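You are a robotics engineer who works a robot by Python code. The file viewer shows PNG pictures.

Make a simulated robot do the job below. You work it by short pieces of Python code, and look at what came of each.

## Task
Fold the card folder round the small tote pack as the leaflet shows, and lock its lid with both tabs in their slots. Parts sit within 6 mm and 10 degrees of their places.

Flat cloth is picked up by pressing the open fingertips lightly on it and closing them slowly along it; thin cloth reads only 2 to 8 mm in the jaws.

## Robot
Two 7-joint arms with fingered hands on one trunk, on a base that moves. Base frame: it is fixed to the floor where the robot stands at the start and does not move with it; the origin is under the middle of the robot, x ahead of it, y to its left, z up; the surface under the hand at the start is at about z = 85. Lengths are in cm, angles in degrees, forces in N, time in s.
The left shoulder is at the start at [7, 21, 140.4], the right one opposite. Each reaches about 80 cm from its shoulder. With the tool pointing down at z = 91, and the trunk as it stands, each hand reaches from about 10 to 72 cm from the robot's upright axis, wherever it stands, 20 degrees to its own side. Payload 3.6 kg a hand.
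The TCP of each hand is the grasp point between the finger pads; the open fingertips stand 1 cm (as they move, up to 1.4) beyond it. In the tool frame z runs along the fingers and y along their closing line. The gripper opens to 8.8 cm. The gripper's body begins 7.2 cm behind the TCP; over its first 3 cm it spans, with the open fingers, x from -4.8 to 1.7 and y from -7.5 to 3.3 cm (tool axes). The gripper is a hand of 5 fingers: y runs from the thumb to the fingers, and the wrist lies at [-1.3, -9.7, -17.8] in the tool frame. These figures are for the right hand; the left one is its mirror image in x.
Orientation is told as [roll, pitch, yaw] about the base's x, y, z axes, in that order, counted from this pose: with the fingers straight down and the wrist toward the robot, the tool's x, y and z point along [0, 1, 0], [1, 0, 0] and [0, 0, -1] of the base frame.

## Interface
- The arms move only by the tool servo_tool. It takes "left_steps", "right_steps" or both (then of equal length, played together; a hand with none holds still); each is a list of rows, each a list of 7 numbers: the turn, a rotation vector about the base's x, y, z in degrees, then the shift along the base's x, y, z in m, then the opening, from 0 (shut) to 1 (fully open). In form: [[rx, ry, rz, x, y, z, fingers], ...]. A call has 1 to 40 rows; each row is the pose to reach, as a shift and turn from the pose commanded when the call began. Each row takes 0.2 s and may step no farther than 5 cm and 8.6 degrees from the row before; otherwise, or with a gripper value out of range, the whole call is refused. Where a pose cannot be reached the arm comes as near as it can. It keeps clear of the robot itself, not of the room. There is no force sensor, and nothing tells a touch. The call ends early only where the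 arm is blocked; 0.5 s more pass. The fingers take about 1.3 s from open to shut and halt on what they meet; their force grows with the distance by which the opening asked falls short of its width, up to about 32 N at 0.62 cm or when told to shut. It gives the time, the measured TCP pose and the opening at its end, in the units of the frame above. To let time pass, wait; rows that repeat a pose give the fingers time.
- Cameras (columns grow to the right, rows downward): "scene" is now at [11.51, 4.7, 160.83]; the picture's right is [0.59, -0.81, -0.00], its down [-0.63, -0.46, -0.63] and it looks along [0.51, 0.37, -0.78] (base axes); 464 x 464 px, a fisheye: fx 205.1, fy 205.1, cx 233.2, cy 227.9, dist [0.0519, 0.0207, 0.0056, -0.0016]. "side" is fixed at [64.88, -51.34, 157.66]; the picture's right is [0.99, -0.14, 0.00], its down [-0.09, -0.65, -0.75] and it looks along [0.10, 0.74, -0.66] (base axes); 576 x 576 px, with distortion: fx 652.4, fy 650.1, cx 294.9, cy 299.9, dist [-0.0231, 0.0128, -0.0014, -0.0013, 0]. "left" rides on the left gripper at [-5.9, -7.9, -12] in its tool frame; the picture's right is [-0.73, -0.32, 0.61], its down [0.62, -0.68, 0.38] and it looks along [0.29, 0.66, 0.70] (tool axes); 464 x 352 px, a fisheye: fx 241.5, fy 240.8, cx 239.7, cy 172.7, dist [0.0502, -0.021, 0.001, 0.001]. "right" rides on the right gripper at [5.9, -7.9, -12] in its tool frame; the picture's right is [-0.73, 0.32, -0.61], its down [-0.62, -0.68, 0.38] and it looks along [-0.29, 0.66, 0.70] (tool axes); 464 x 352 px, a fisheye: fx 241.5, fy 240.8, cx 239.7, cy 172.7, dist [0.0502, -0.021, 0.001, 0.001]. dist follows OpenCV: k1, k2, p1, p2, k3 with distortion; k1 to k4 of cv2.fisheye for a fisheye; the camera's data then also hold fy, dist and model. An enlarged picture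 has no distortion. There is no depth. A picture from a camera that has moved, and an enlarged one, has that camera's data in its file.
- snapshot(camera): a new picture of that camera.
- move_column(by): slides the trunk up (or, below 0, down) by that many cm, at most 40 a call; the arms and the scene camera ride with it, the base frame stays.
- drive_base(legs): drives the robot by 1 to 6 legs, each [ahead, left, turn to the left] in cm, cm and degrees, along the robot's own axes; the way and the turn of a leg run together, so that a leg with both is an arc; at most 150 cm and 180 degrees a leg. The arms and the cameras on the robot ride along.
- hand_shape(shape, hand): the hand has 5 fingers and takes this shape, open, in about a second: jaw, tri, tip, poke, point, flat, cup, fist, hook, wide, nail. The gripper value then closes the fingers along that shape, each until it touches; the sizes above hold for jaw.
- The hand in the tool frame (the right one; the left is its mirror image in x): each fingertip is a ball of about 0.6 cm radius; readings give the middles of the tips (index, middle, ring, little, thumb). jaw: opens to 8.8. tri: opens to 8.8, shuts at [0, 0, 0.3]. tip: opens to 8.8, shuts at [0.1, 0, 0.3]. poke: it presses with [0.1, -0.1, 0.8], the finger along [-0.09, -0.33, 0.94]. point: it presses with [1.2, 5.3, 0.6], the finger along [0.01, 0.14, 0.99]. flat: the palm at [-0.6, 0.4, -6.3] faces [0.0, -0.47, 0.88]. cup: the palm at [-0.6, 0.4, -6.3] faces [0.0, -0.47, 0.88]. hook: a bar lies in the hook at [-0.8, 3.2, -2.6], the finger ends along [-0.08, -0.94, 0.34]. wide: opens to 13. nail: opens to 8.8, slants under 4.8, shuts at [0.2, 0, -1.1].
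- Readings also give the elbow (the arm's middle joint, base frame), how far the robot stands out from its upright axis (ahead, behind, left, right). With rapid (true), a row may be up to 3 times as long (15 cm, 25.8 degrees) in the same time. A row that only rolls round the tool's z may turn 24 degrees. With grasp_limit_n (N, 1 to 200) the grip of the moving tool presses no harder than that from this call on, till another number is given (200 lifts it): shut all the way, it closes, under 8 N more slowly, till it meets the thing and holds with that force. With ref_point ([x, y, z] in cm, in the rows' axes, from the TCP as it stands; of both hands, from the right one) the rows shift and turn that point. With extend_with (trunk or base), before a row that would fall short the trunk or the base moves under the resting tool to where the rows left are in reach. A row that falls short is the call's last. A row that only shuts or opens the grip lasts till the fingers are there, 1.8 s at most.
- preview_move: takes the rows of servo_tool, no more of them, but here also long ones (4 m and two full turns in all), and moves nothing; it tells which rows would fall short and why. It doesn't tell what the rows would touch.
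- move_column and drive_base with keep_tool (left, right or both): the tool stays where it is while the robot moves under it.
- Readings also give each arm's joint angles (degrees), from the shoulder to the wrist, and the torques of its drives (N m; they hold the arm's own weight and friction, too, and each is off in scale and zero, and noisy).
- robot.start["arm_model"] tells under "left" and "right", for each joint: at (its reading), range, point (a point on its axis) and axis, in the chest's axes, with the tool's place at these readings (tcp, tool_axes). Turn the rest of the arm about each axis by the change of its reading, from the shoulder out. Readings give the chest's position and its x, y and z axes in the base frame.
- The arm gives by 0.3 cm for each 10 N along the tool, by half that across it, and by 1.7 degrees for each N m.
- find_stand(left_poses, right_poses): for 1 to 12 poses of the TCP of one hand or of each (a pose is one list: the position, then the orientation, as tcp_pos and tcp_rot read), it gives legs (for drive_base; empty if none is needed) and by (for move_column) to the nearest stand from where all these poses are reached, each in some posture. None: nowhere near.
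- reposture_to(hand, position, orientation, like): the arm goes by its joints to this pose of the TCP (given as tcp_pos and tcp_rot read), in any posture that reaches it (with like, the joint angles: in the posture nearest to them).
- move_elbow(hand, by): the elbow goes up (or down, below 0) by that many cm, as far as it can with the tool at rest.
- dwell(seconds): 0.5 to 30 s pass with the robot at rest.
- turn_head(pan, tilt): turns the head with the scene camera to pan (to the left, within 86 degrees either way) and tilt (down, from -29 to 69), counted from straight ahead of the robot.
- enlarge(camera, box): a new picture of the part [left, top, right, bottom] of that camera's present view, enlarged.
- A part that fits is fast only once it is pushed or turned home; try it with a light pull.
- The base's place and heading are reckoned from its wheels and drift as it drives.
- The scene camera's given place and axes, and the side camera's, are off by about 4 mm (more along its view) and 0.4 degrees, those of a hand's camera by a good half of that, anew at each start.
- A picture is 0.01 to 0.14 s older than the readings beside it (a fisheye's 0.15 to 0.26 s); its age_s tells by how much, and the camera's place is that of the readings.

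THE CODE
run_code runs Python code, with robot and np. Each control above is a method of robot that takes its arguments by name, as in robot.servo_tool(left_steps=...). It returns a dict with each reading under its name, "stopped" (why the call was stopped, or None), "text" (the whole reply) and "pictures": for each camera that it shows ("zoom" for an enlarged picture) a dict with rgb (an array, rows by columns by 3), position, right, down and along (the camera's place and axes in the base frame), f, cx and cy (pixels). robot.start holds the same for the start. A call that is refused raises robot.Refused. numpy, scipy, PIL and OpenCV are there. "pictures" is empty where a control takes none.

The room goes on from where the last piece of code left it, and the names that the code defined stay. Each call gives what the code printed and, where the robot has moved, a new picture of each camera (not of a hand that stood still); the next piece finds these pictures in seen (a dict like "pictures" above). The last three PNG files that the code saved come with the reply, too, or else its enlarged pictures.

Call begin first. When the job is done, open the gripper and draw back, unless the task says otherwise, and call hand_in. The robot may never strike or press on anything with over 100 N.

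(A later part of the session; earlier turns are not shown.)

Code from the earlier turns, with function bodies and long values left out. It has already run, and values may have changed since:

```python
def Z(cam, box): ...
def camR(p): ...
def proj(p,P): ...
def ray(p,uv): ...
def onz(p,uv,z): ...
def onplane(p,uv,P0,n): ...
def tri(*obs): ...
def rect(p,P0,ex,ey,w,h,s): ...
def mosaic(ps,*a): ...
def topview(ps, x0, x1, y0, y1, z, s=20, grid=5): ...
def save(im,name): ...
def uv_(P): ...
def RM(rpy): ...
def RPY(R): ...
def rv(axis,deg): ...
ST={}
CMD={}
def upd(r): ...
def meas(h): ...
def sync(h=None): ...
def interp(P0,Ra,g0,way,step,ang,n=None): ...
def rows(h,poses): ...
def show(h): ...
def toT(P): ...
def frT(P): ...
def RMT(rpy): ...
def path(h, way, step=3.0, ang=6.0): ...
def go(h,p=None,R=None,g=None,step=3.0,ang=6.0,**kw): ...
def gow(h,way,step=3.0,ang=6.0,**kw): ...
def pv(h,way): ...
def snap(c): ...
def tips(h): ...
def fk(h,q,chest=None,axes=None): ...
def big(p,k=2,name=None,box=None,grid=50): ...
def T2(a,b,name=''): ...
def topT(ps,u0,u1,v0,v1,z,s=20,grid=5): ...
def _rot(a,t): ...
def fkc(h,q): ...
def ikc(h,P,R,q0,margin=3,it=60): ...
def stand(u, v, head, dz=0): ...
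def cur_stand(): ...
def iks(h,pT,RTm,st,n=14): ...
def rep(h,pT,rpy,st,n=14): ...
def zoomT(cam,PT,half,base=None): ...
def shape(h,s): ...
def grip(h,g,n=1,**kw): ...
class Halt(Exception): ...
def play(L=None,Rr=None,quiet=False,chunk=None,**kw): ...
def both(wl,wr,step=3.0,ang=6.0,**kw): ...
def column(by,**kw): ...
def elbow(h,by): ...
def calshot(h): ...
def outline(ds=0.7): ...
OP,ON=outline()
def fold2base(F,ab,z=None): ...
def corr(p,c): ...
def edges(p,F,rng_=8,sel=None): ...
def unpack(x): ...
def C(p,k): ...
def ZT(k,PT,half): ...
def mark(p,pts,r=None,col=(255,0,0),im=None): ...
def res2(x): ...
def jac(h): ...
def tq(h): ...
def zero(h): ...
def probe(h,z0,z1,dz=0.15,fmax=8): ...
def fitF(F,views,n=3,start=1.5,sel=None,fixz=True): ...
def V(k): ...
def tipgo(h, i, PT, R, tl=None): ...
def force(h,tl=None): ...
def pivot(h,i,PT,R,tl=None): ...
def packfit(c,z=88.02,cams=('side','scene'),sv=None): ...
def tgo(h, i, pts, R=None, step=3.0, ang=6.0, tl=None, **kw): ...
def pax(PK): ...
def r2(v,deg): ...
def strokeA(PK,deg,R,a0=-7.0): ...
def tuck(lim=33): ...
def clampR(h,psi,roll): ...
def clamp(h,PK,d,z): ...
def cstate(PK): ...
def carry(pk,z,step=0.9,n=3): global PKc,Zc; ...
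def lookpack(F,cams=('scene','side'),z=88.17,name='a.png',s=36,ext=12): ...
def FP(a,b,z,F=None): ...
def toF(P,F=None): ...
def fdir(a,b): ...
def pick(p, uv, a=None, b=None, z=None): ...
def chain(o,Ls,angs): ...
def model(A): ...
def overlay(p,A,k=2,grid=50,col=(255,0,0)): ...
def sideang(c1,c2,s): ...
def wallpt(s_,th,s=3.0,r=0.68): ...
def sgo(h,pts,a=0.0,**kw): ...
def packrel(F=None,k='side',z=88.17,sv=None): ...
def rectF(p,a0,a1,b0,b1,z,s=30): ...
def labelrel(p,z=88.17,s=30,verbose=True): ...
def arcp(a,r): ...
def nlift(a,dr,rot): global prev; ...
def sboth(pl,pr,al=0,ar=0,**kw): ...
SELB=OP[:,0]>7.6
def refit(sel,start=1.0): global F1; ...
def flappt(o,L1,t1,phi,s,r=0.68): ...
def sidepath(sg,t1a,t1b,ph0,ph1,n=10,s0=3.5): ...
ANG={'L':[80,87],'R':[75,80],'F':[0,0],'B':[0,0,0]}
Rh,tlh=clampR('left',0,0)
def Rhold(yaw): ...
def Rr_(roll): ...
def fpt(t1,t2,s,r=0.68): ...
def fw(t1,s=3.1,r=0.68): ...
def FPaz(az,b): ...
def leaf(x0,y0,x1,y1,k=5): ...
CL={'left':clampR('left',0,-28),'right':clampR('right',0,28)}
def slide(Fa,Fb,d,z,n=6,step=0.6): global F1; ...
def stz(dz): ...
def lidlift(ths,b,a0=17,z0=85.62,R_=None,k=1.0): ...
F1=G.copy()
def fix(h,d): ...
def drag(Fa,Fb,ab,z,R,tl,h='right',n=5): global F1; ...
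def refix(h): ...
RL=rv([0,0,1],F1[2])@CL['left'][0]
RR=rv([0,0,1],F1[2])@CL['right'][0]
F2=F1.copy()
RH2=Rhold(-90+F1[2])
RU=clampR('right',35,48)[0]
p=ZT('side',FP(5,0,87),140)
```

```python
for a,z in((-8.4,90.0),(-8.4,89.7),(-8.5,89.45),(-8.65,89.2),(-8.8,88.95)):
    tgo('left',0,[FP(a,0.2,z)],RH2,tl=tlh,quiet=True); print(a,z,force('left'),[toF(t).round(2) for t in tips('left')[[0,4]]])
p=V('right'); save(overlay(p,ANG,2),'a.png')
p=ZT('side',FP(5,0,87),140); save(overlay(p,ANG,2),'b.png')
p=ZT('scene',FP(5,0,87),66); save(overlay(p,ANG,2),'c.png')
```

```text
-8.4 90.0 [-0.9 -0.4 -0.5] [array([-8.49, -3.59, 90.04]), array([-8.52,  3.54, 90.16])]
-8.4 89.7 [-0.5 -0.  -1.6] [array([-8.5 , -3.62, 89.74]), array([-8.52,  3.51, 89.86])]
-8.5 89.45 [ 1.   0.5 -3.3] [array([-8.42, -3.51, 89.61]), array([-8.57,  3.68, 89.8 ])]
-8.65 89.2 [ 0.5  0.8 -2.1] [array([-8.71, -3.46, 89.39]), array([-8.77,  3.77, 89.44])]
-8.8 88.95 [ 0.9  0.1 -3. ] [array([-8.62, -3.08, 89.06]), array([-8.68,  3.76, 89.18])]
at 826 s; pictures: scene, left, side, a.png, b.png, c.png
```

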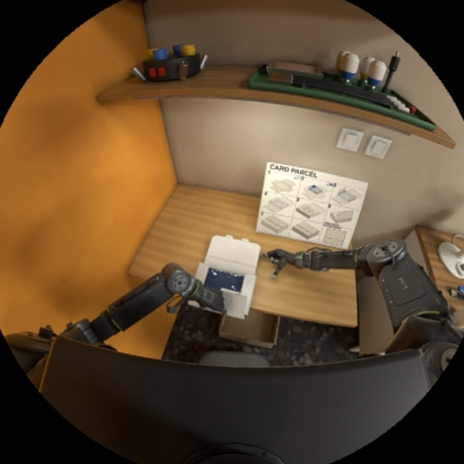

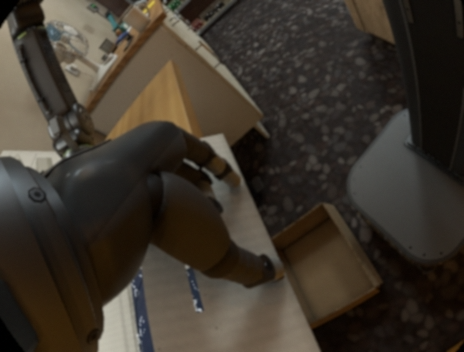

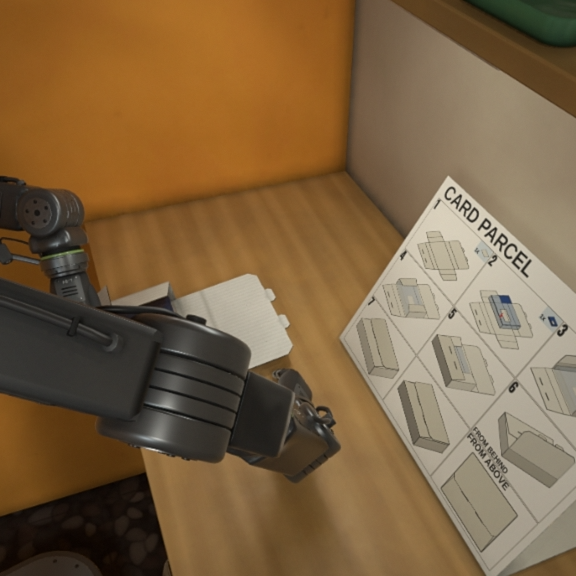

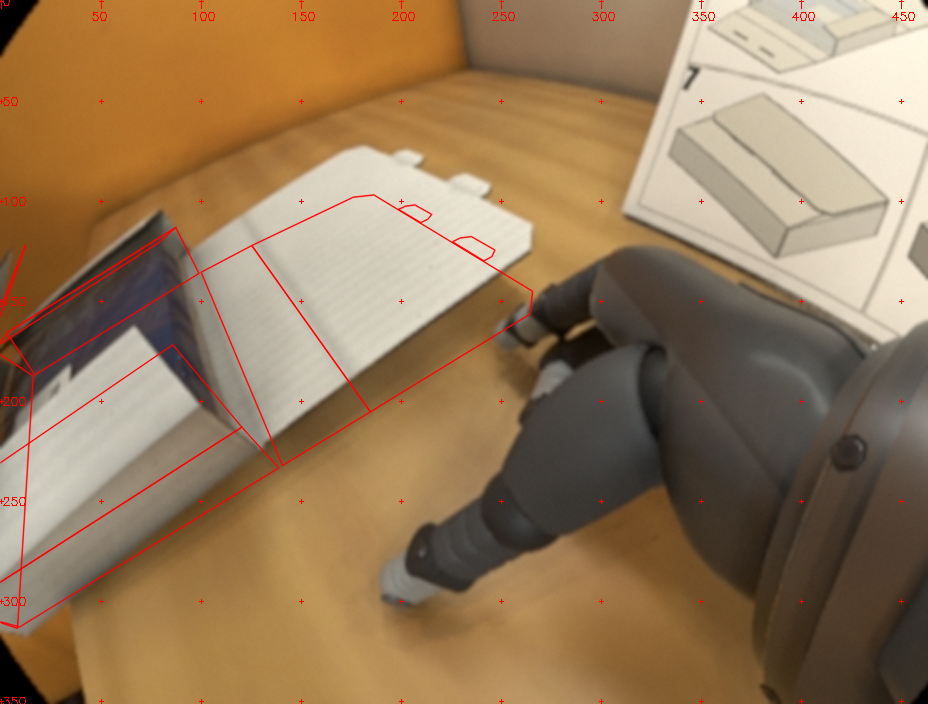

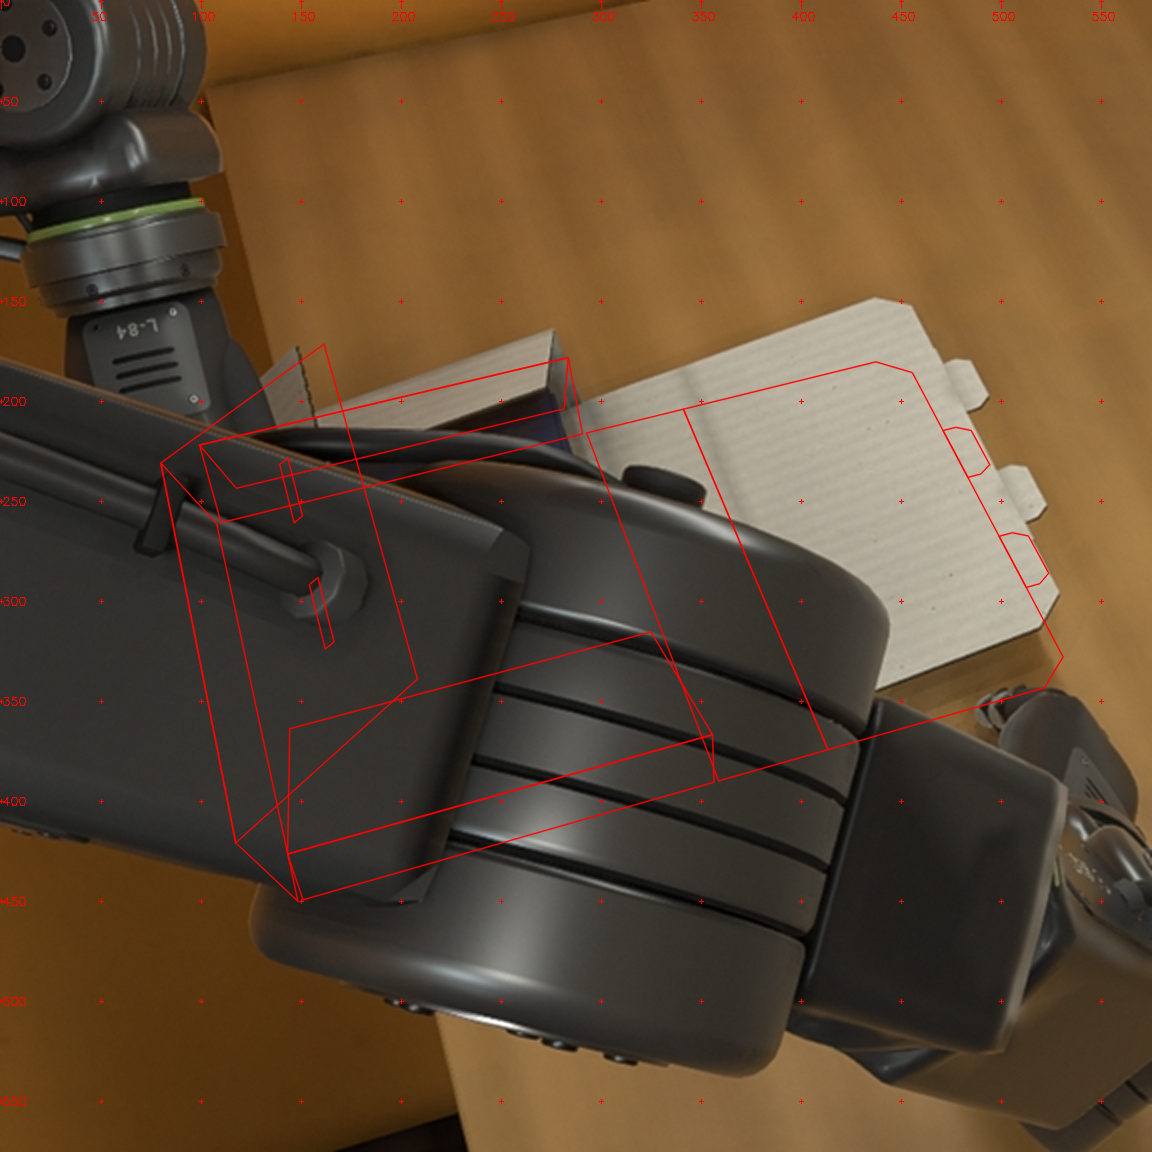

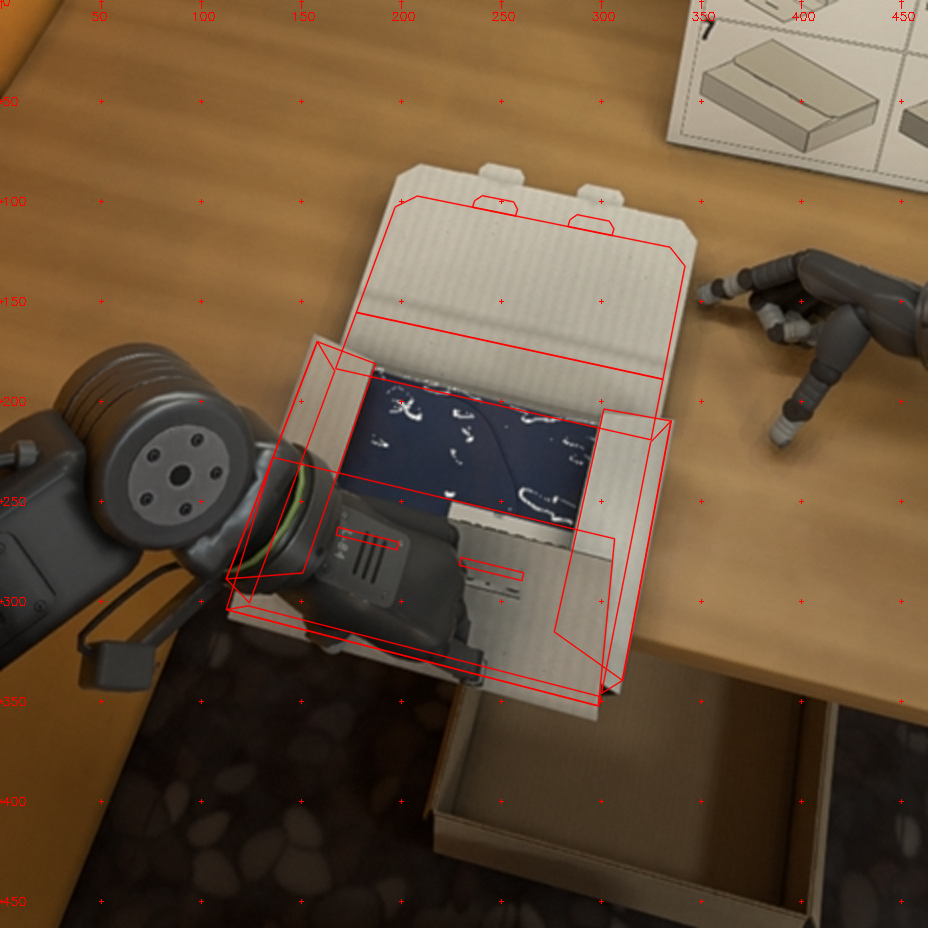

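```python
p=ZT('side',FP(5,0,87),140); print(pick(p,(521,314),b=-9.9),pick(p,(437,148.5),b=9.9))
save(big(ZT('side',FP(21,0,88.5),48),2),'c.png')
tgo('right',0,[FP(17.3,-8.9,86.4)],RU,step=1); print(force('right'))
RU2=clampR('right',35,60)[0]
tgo('right',0,[(FP(17.2,-8.6,87.2),RU),(FP(17.0,-8.3,88.0),RU2)],step=0.5,ang=3); print(force('right'))
tgo('left',0,[FP(-8.6,0.2,89.4),FP(-8.4,0.2,90.2),FP(-8.4,0.2,92)],RH2,tl=tlh,step=0.4)
tgo('left',0,[FP(-8,0.2,97.5)],RH2,tl=tlh)
p=V('right'); save(overlay(p,ANG,2),'a.png')
p=ZT('scene',FP(5,0,87),66); save(overlay(p,ANG,2),'b.png')
```

```text
[19.68 -9.9  88.23] [19.84  9.9  88.52]
right T [68.21 -4.19 86.52] err [0.01 0.22 0.04] 0.1deg gap 8.77 elbowT [ 54.5 -31.9 121.6] q [61.9, 26.7, -128.3, 56.3, 40.1, 31.9, 94.0]
[ 0.4  1.1 -0.5]
right T [67.87 -3.91 88.11] err [-0.03 -0.08  0.05] 0.2deg gap 8.77 elbowT [ 53.7 -31.2 119.4] q [57.8, 25.1, -125.3, 47.7, 35.9, 45.4, 104.6]
[ 0.7  0.3 -0.2]
left T [46.5   7.41 92.31] err [ 0.04 -0.13  0.04] 0.3deg gap 6.02 elbowT [ 23.6  33.8 111.9] q [12.0, 37.4, -46.8, 112.6, 64.2, -69.4, -56.3]
left T [46.83  7.38 98.  ] err [-0.03 -0.15  0.23] 0.4deg gap 5.99 elbowT [ 24.8  35.1 113. ] q [15.8, 39.4, -45.1, 120.9, 66.8, -75.0, -48.7]
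at 833 s; pictures: scene, right, left, side, c.png, a.png, b.png
```

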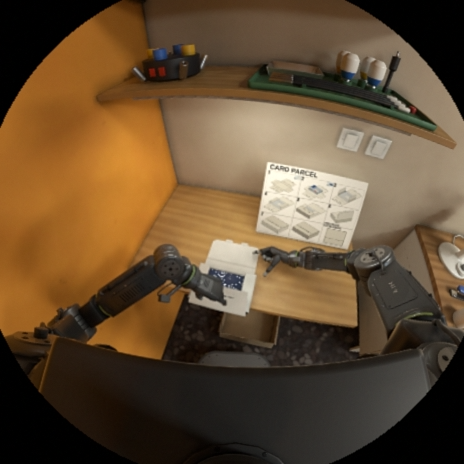

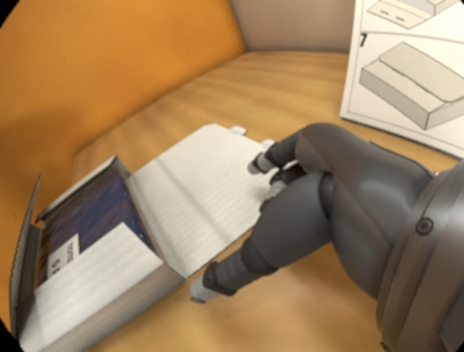

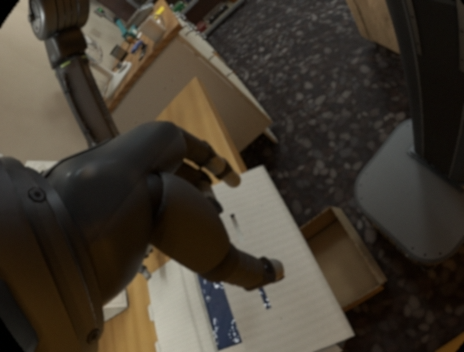

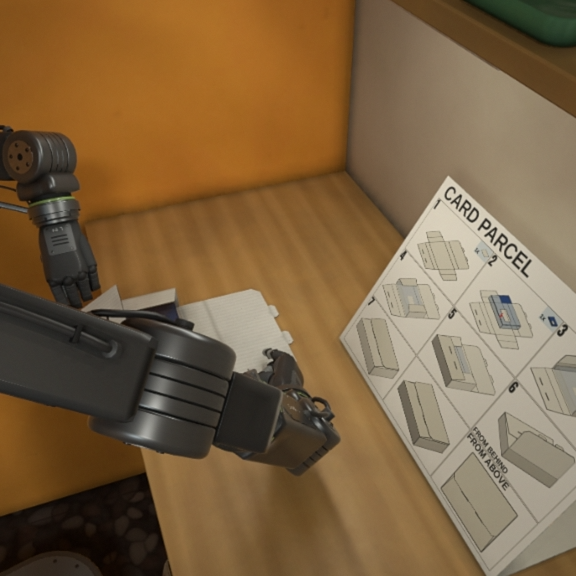

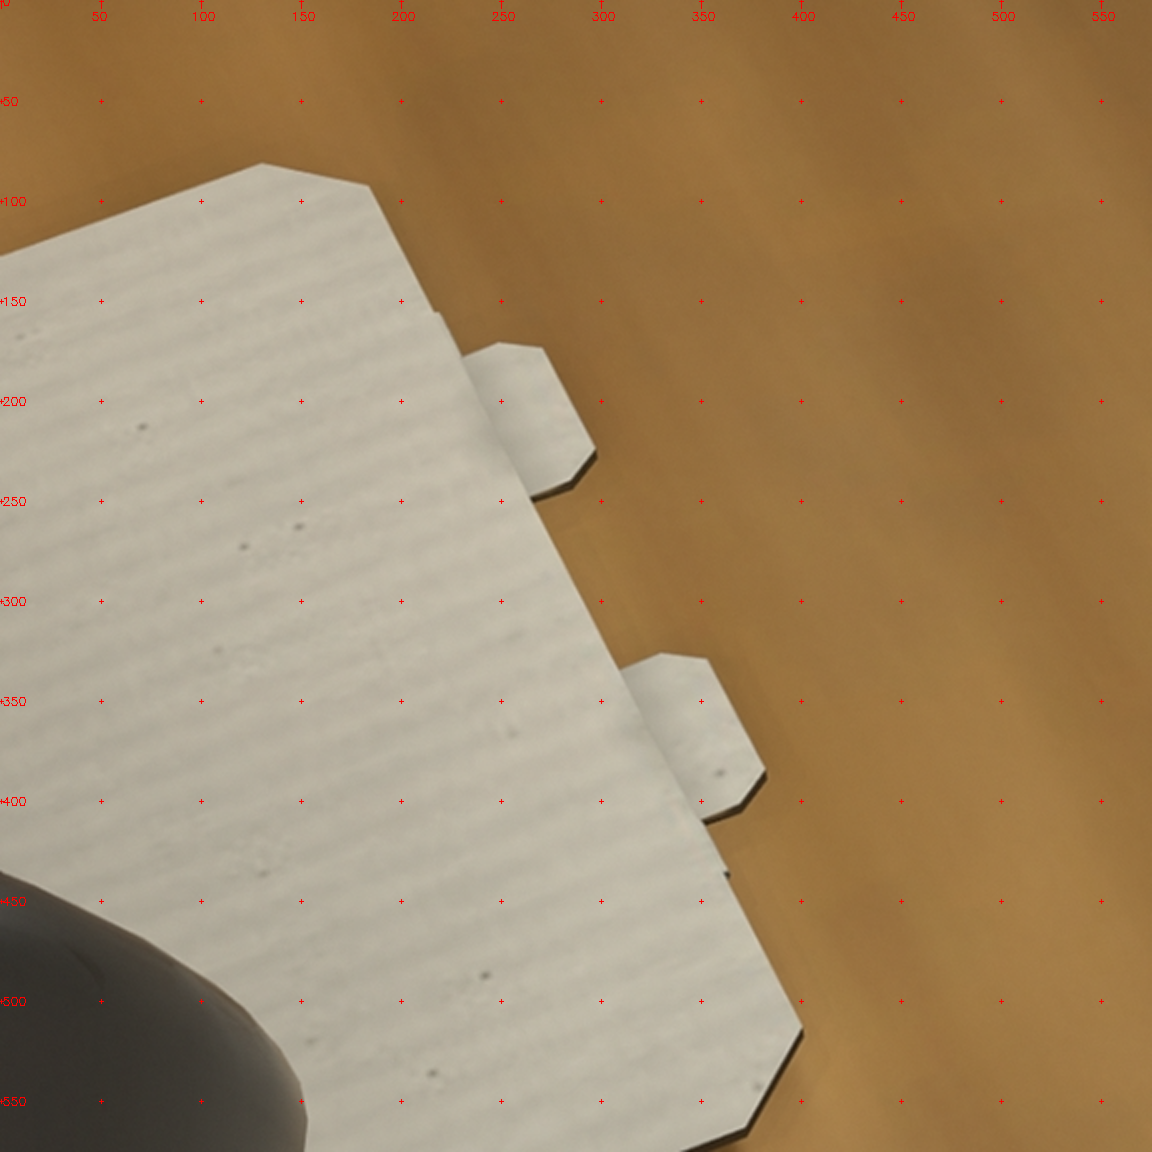

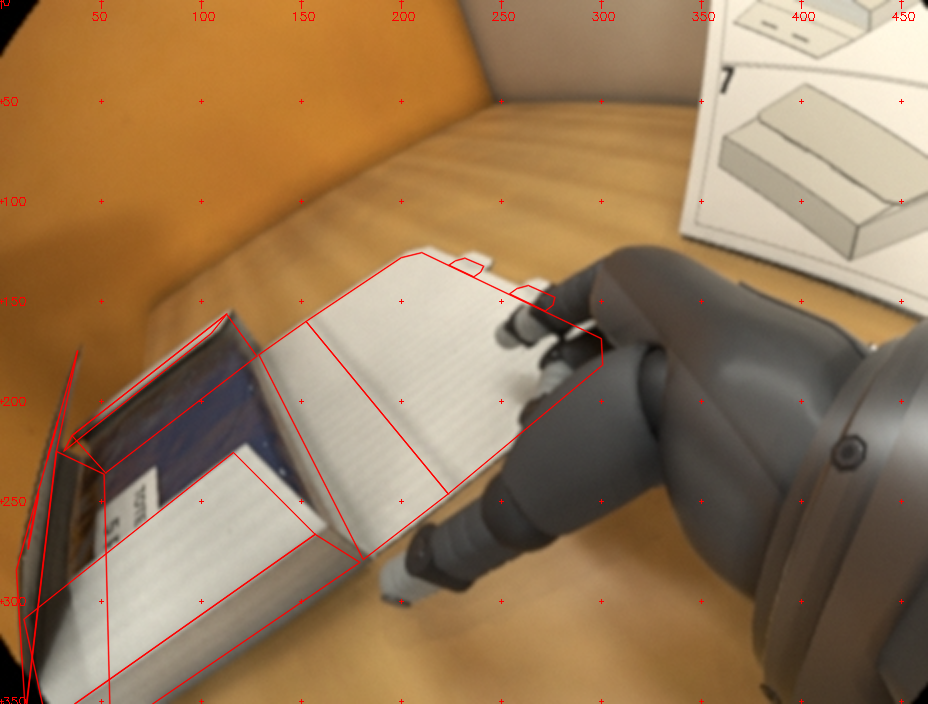

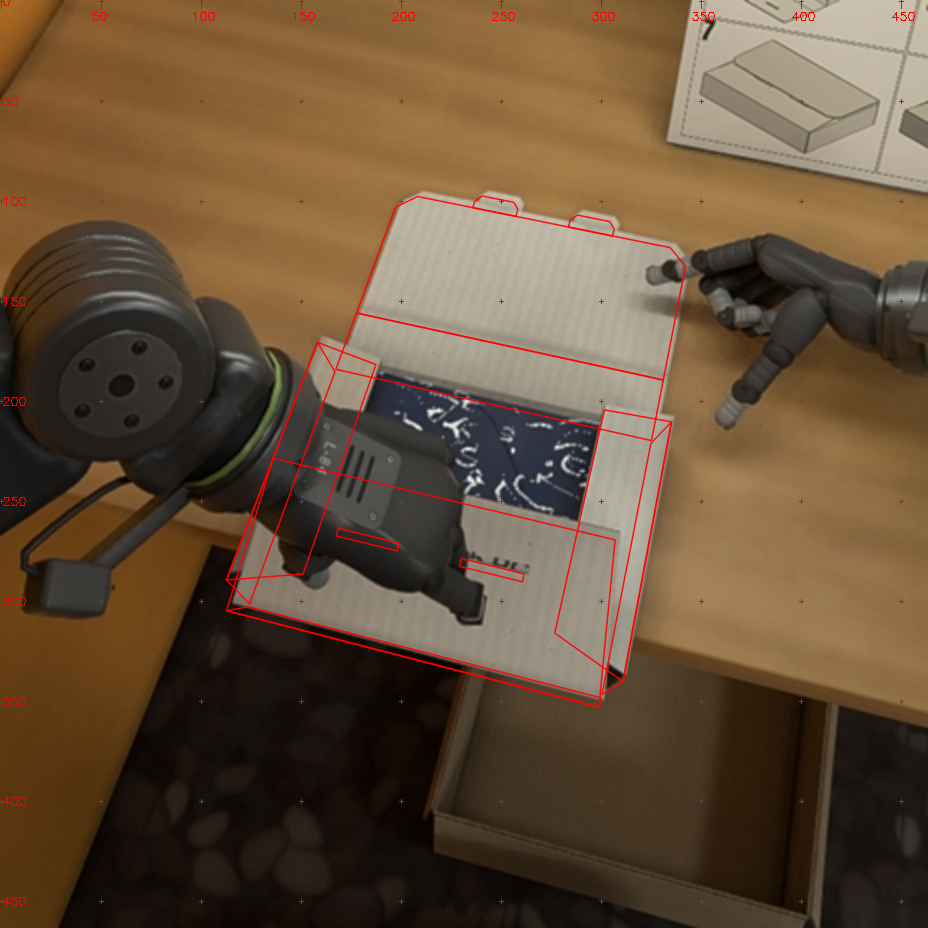

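```python
tgo('right',0,[FP(17.3,-12,88.5)],RU)
refit(SELB&((OP[:,1]>-8)|(OP[:,0]<14)),1.0)
p=ZT('side',FP(5,0,87),140); save(overlay(p,ANG,2),'a.png')
p=ZT('scene',FP(5,0,87),66); save(overlay(p,ANG,2),'b.png')
p=V('left'); save(overlay(p,ANG,2),'c.png'); print(ST['chest position'])
```

```text
right T [68.14 -7.45 88.53] err [-0.05  0.06 -0.05] 0.2deg gap 8.77 elbowT [ 54.5 -35.6 123. ] q [63.9, 34.6, -125.4, 64.3, 33.8, 30.2, 95.6]
folder [55.32  7.26 -0.28] res 0.065 117
[18.6, -1.82, 136.41]
at 833 s; pictures: scene, right, side, a.png, b.png, c.png
```

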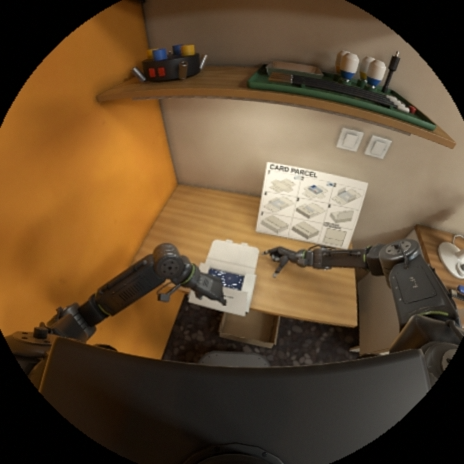

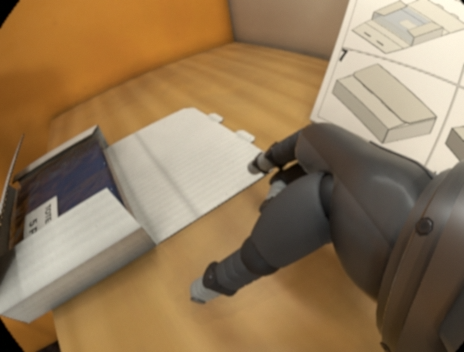

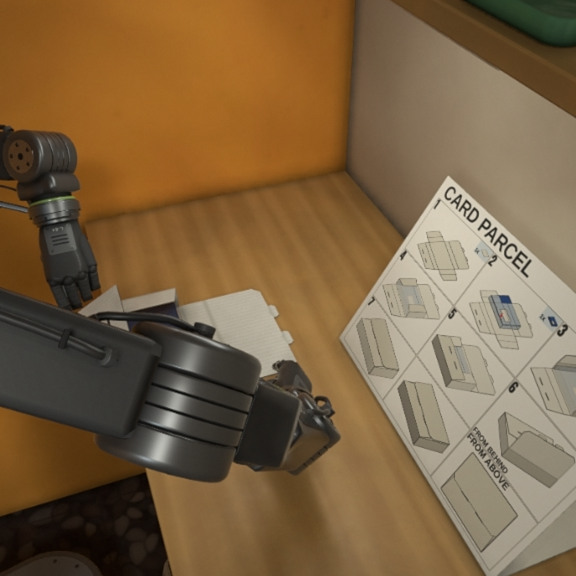

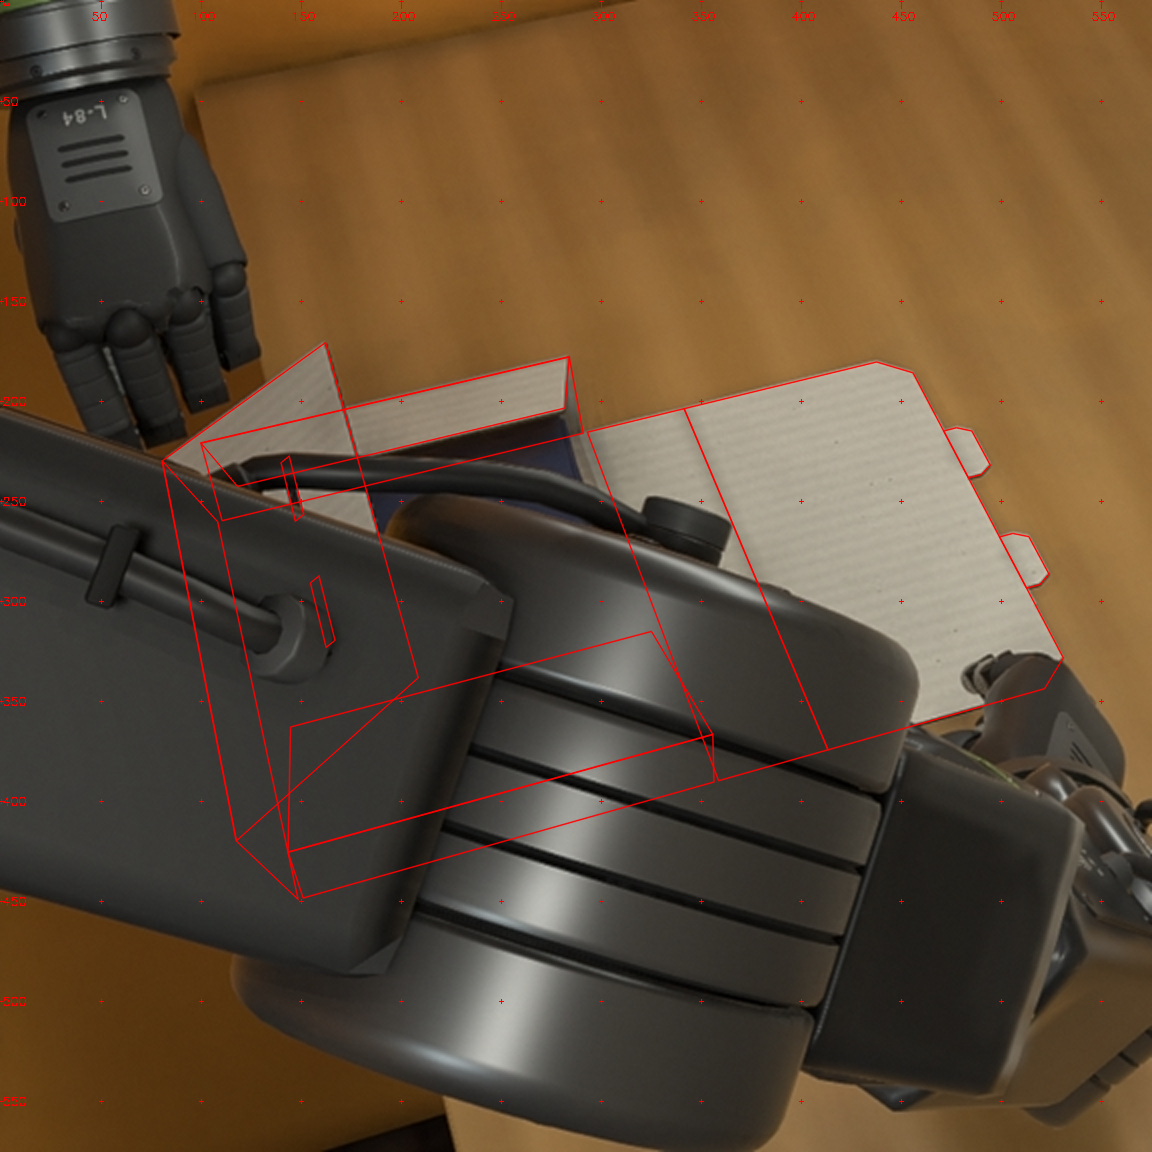

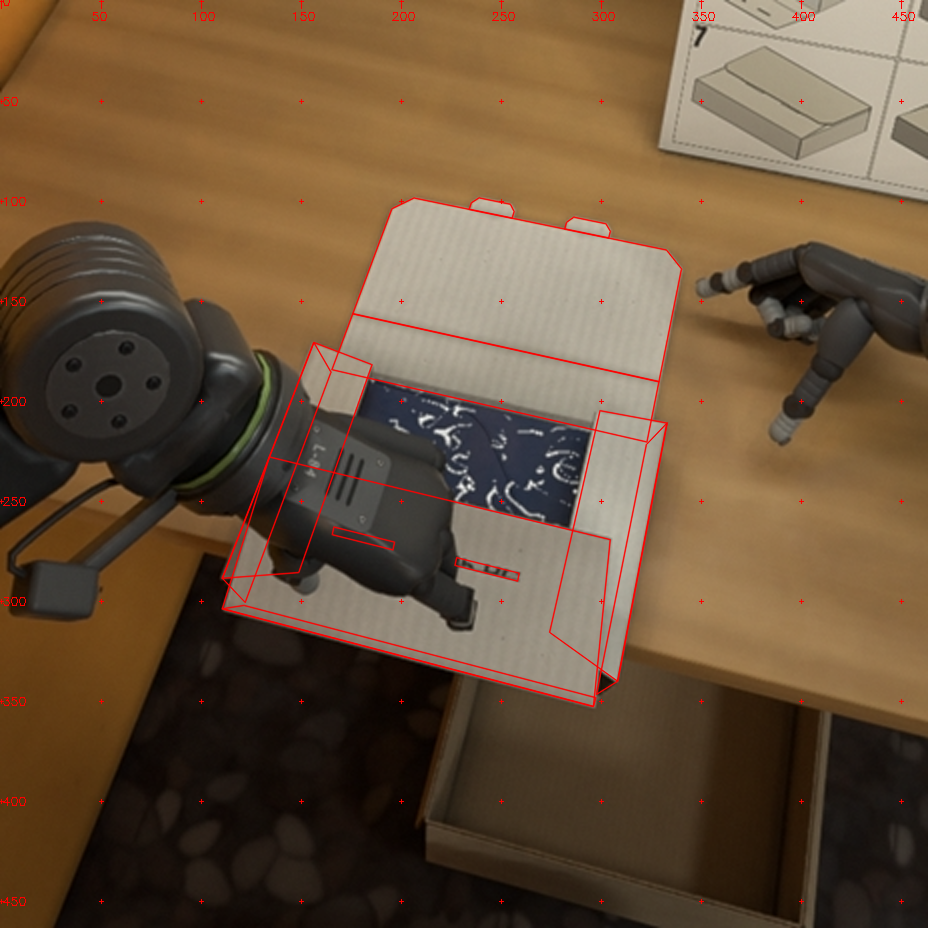

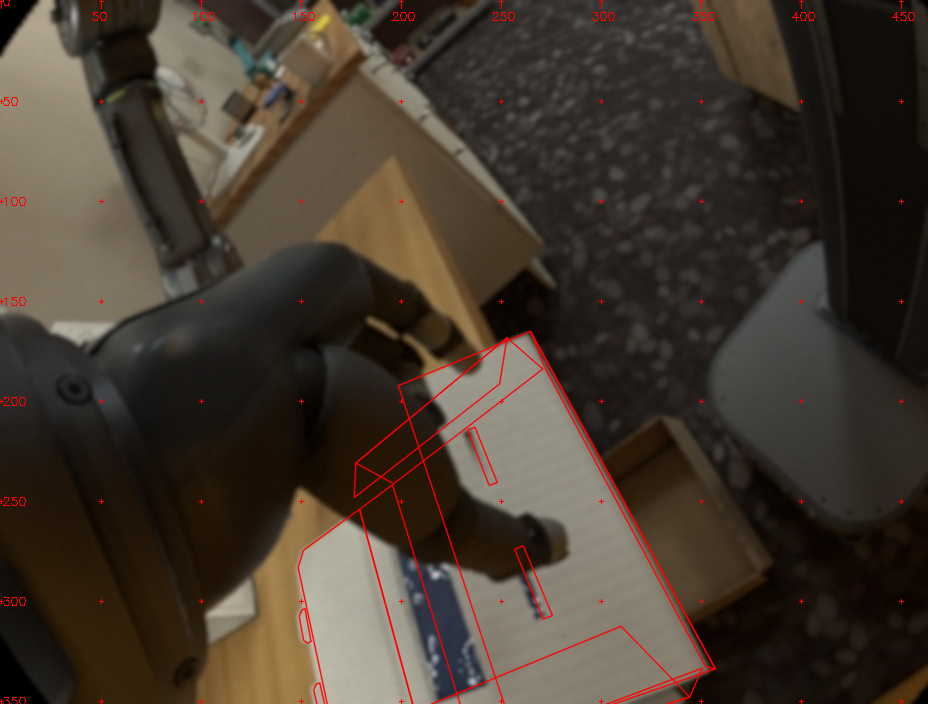

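```python
RH2=Rhold(-90+F1[2]); grip('left',1.0)
tgo('right',0,[FP(17.3,-11.3,86.35)],RU); zero('right')
tgo('left',0,[FP(-8.3,0.2,93),FP(-8.25,0.2,90.4)],RH2,tl=tlh,step=1.5); zero('left'); print([toF(t).round(2) for t in tips('left')[[0,4]]])
tgo('left',0,[FP(a,0.2,z) for a,z in((-8.25,89.9),(-8.3,89.65),(-8.5,89.4),(-8.75,89.15),(-9.0,88.9))],RH2,tl=tlh,step=0.2); print(force('left'),[toF(t).round(2) for t in tips('left')[[0,4]]])
save(overlay(V('right'),ANG,2),'a.png')
tgo('right',0,[FP(17.3,-8.9,86.35)],RU,step=1.4); print(force('right'),force('left'))
save(overlay(V('right'),ANG,2),'b.png')
```

```text
right T [68.58 -6.84 86.54] err [-0.02  0.15  0.11] 0.2deg gap 8.77 elbowT [ 54.1 -33.8 121.4] q [60.6, 30.1, -125.3, 55.8, 33.6, 33.8, 97.0]
left T [47.09  7.28 90.88] err [ 0.02 -0.19  0.21] 0.2deg gap 8.17 elbowT [ 23.1  32.2 110.3] q [9.3, 33.5, -43.0, 109.0, 62.5, -71.6, -60.9]
[array([-8.25, -4.97, 90.69]), array([-8.23,  5.05, 90.77])]
left T [46.21  7.4  89.23] err [-0.11 -0.08  0.06] 0.3deg gap 8.17 elbowT [ 23.3  32.9 111. ] q [9.7, 35.3, -46.6, 107.5, 63.1, -67.2, -61.6]
[ 0.  -0.  -1.1] [array([-9.12, -4.85, 89.03]), array([-9.11,  5.21, 89.08])]
right T [68.83 -4.37 86.42] err [ 0.22  0.23 -0.01] 0.2deg gap 8.77 elbowT [ 54.2 -31.7 121.1] q [60.3, 27.3, -124.5, 54.6, 33.9, 31.9, 97.7]
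[ 0.6  1.6 -1.1] [ 0.   0.1 -0.6]
at 850 s; pictures: scene, right, left, side, a.png, b.png
```

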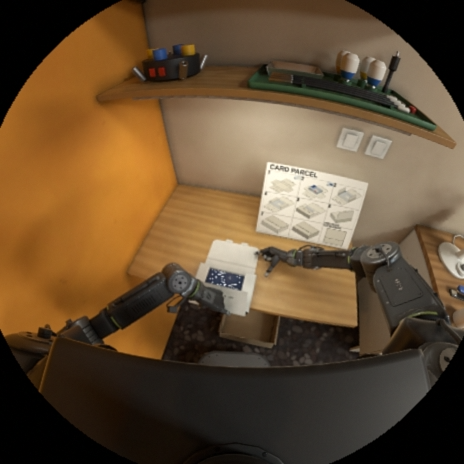

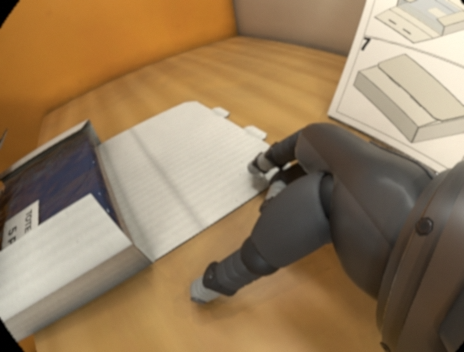

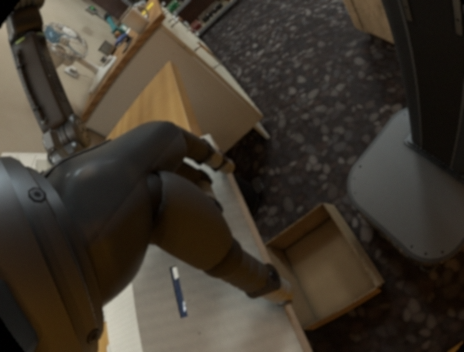

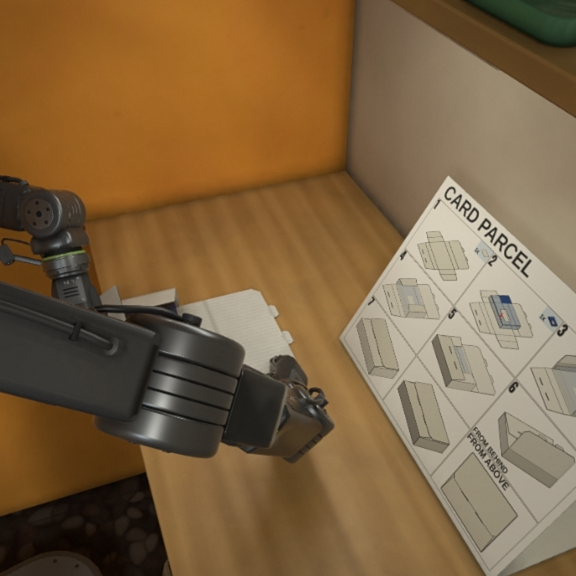

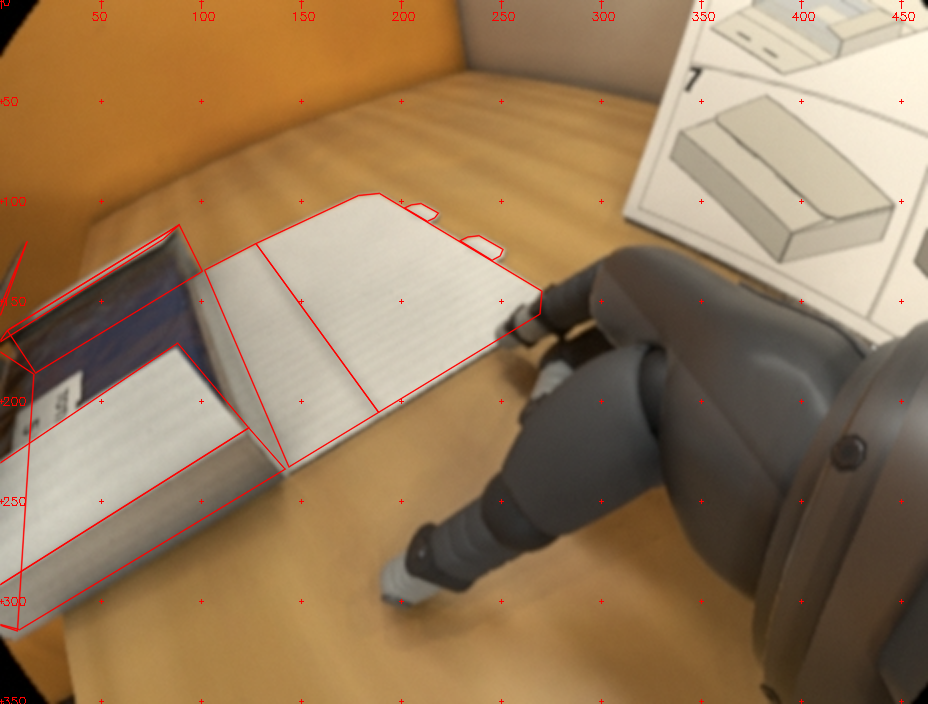

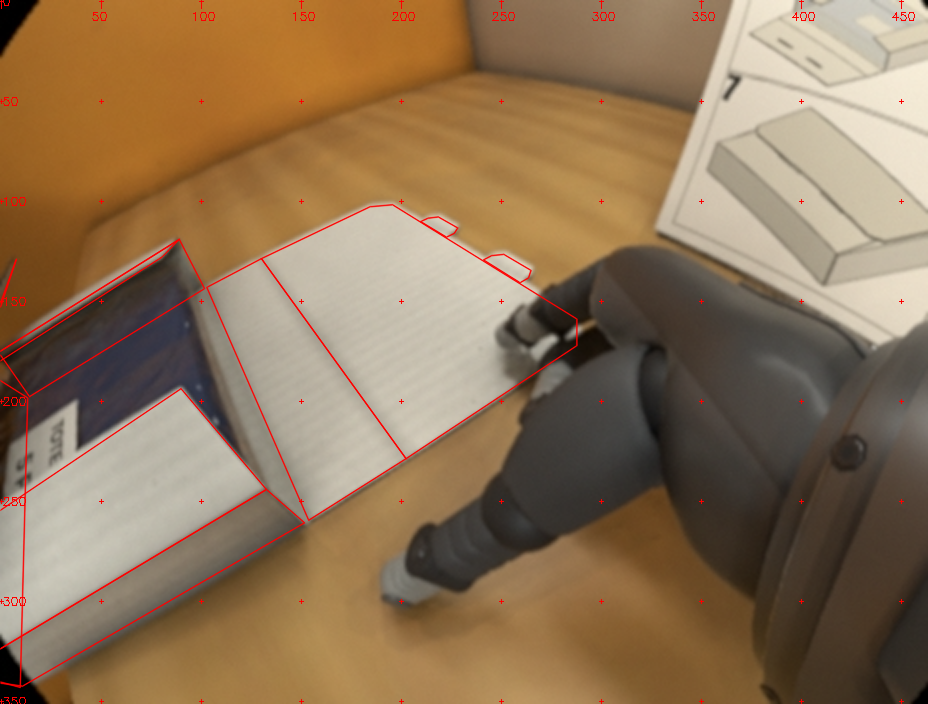

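```python
tgo('right',0,[FP(17.3,-11.3,86.5)],RU)
tgo('left',0,[FP(-9.3,0.2,91),FP(-9,0.2,95)],RH2,tl=tlh)
refit(SELB&((OP[:,1]>-8)|(OP[:,0]<14)),1.0)
RL2=Rhold(-75+F1[2])
tgo('left',0,[FP(-7,9,95),FP(-6.6,10.5,92)],RL2)
tgo('left',0,[FP(-6.6,10.5,90.0)],RL2,step=1); zero('left'); print([toF(t).round(2) for t in tips('left')])
save(overlay(ZT('scene',FP(-6,9,89),39),ANG,2),'a.png')
save(overlay(ZT('left',FP(-6.6,10.3,89),80),ANG,2),'b.png')
```

```text
right T [68.86 -6.98 86.57] err [ 0.26  0.01 -0.01] 0.3deg gap 8.77 elbowT [ 53.9 -33.6 121.2] q [60.5, 30.0, -125.0, 55.3, 33.0, 33.9, 97.6]
left T [46.26  7.49 95.48] err [-0.06  0.    0.21] 0.3deg gap 8.17 elbowT [ 25.3  35.7 113.2] q [16.6, 41.2, -50.1, 117.8, 66.8, -69.1, -51.2]
folder [55.33  7.28 -0.27] res 0.076 120
left T [47.6  22.73 92.37] err [0.1  0.14 0.18] 0.5deg gap 8.17 elbowT [ 17.8  37.9 114.2] q [-1.2, 47.5, -21.4, 106.4, 77.4, -68.7, -68.5]
left T [47.42 22.72 90.29] err [-0.09  0.12  0.1 ] 0.5deg gap 8.17 elbowT [ 17.1  33.7 111.5] q [-5.0, 37.2, -12.5, 103.0, 70.4, -76.3, -74.1]
[array([-6.72, 10.62, 90.1 ]), array([-7.37, 15.82, 94.2 ]), array([-6.07, 16.62, 94.98]), array([-5.11, 16.85, 95.53]), array([-9.3 , 20.34, 90.12])]
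at 870 s; pictures: scene, right, left, side, a.png, b.png
```

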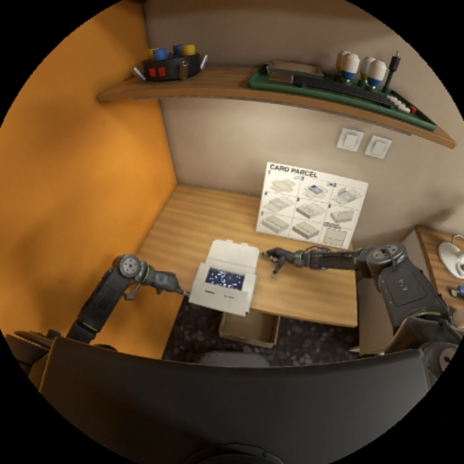

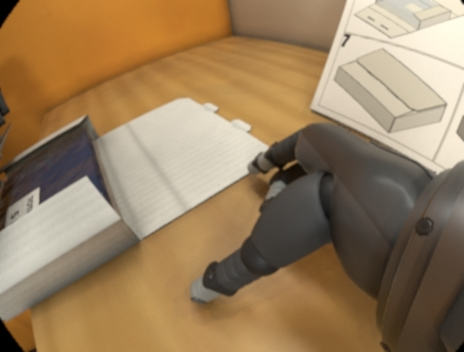

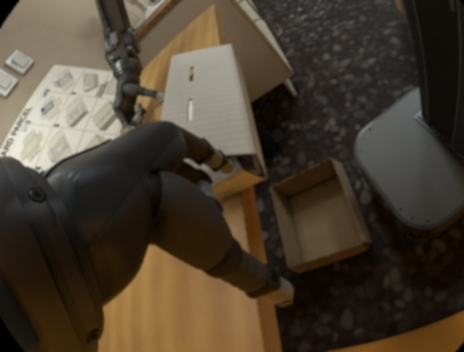

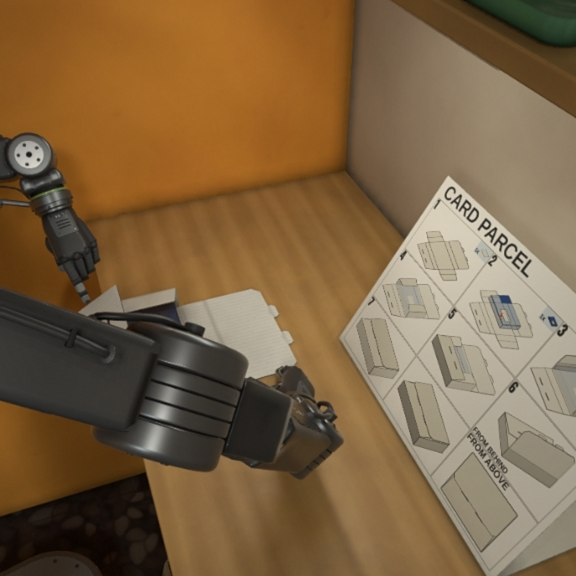

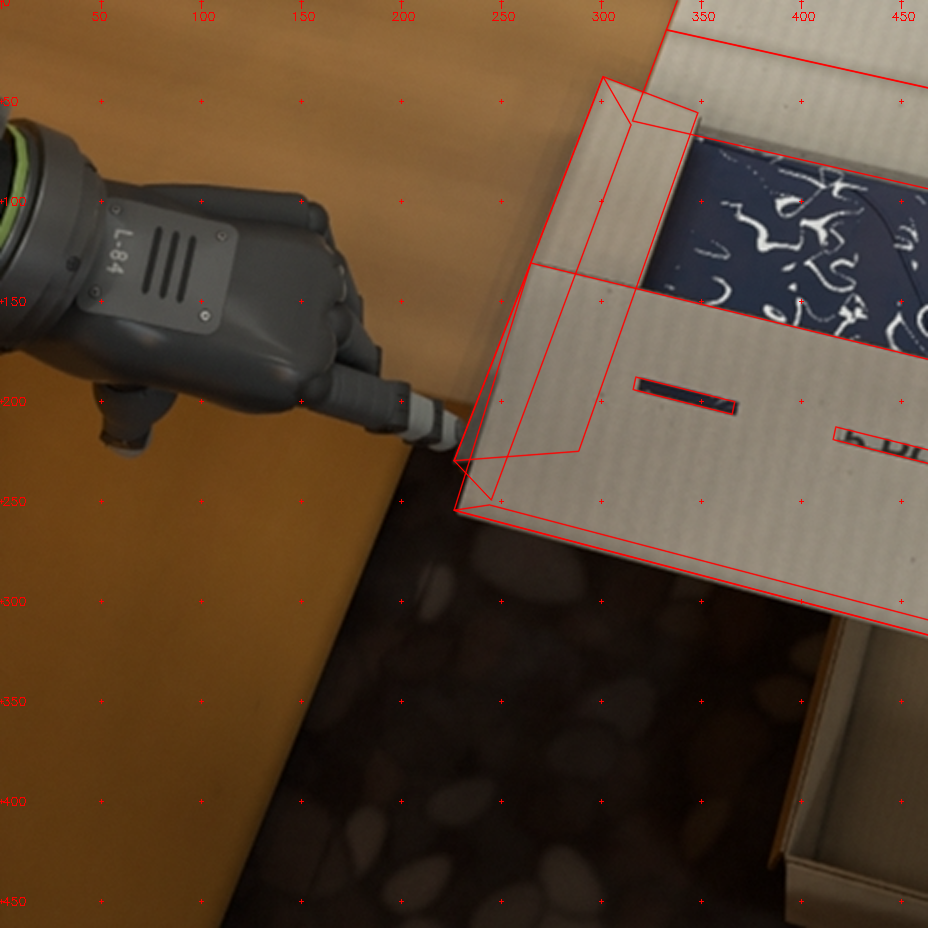

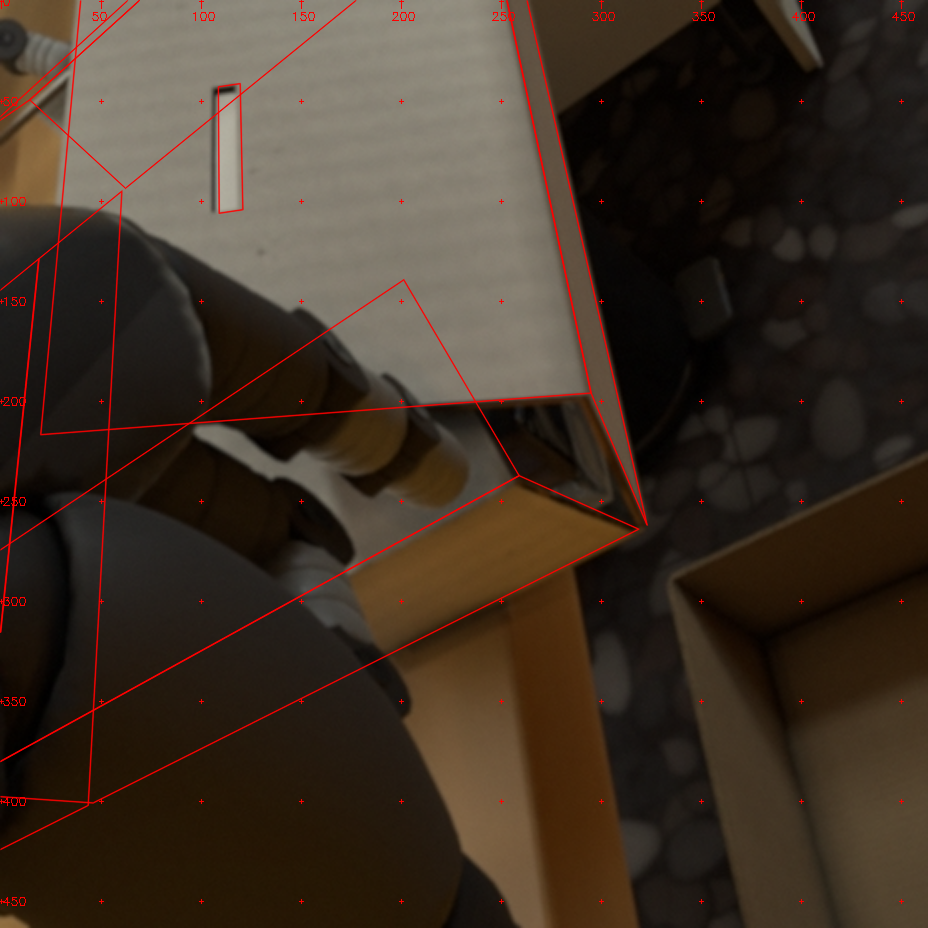

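```python
ps=ZT('scene',FP(-6,9,89),39); pl=ZT('left',FP(-6.6,10.3,89),80)
T0=frT(tips('left')[0]); print(proj(ps,T0[None]),proj(pl,T0[None]))
for z in(89.8,90.1,90.4): print(z,pick(ps,(221,216),z=z),pick(pl,(218,236),z=z))
print('corner',pick(pl,(257,240),z=88.75),pick(ps,(228,230),z=88.75))
```

```text
[[224.03286545 214.93265409]] [[216.55806041 227.53216412]]
89.8 [-6.74 10.87 89.8 ] [-6.51 10.66 89.8 ]
90.1 [-6.82 10.78 90.1 ] [-6.73 10.92 90.1 ]
90.4 [-6.91 10.68 90.4 ] [-6.95 11.19 90.4 ]
corner [-7.15 10.63 88.75] [-7.2  10.41 88.75]
at 873 s; pictures: 1168_zoom.png, 1170_zoom.png
```

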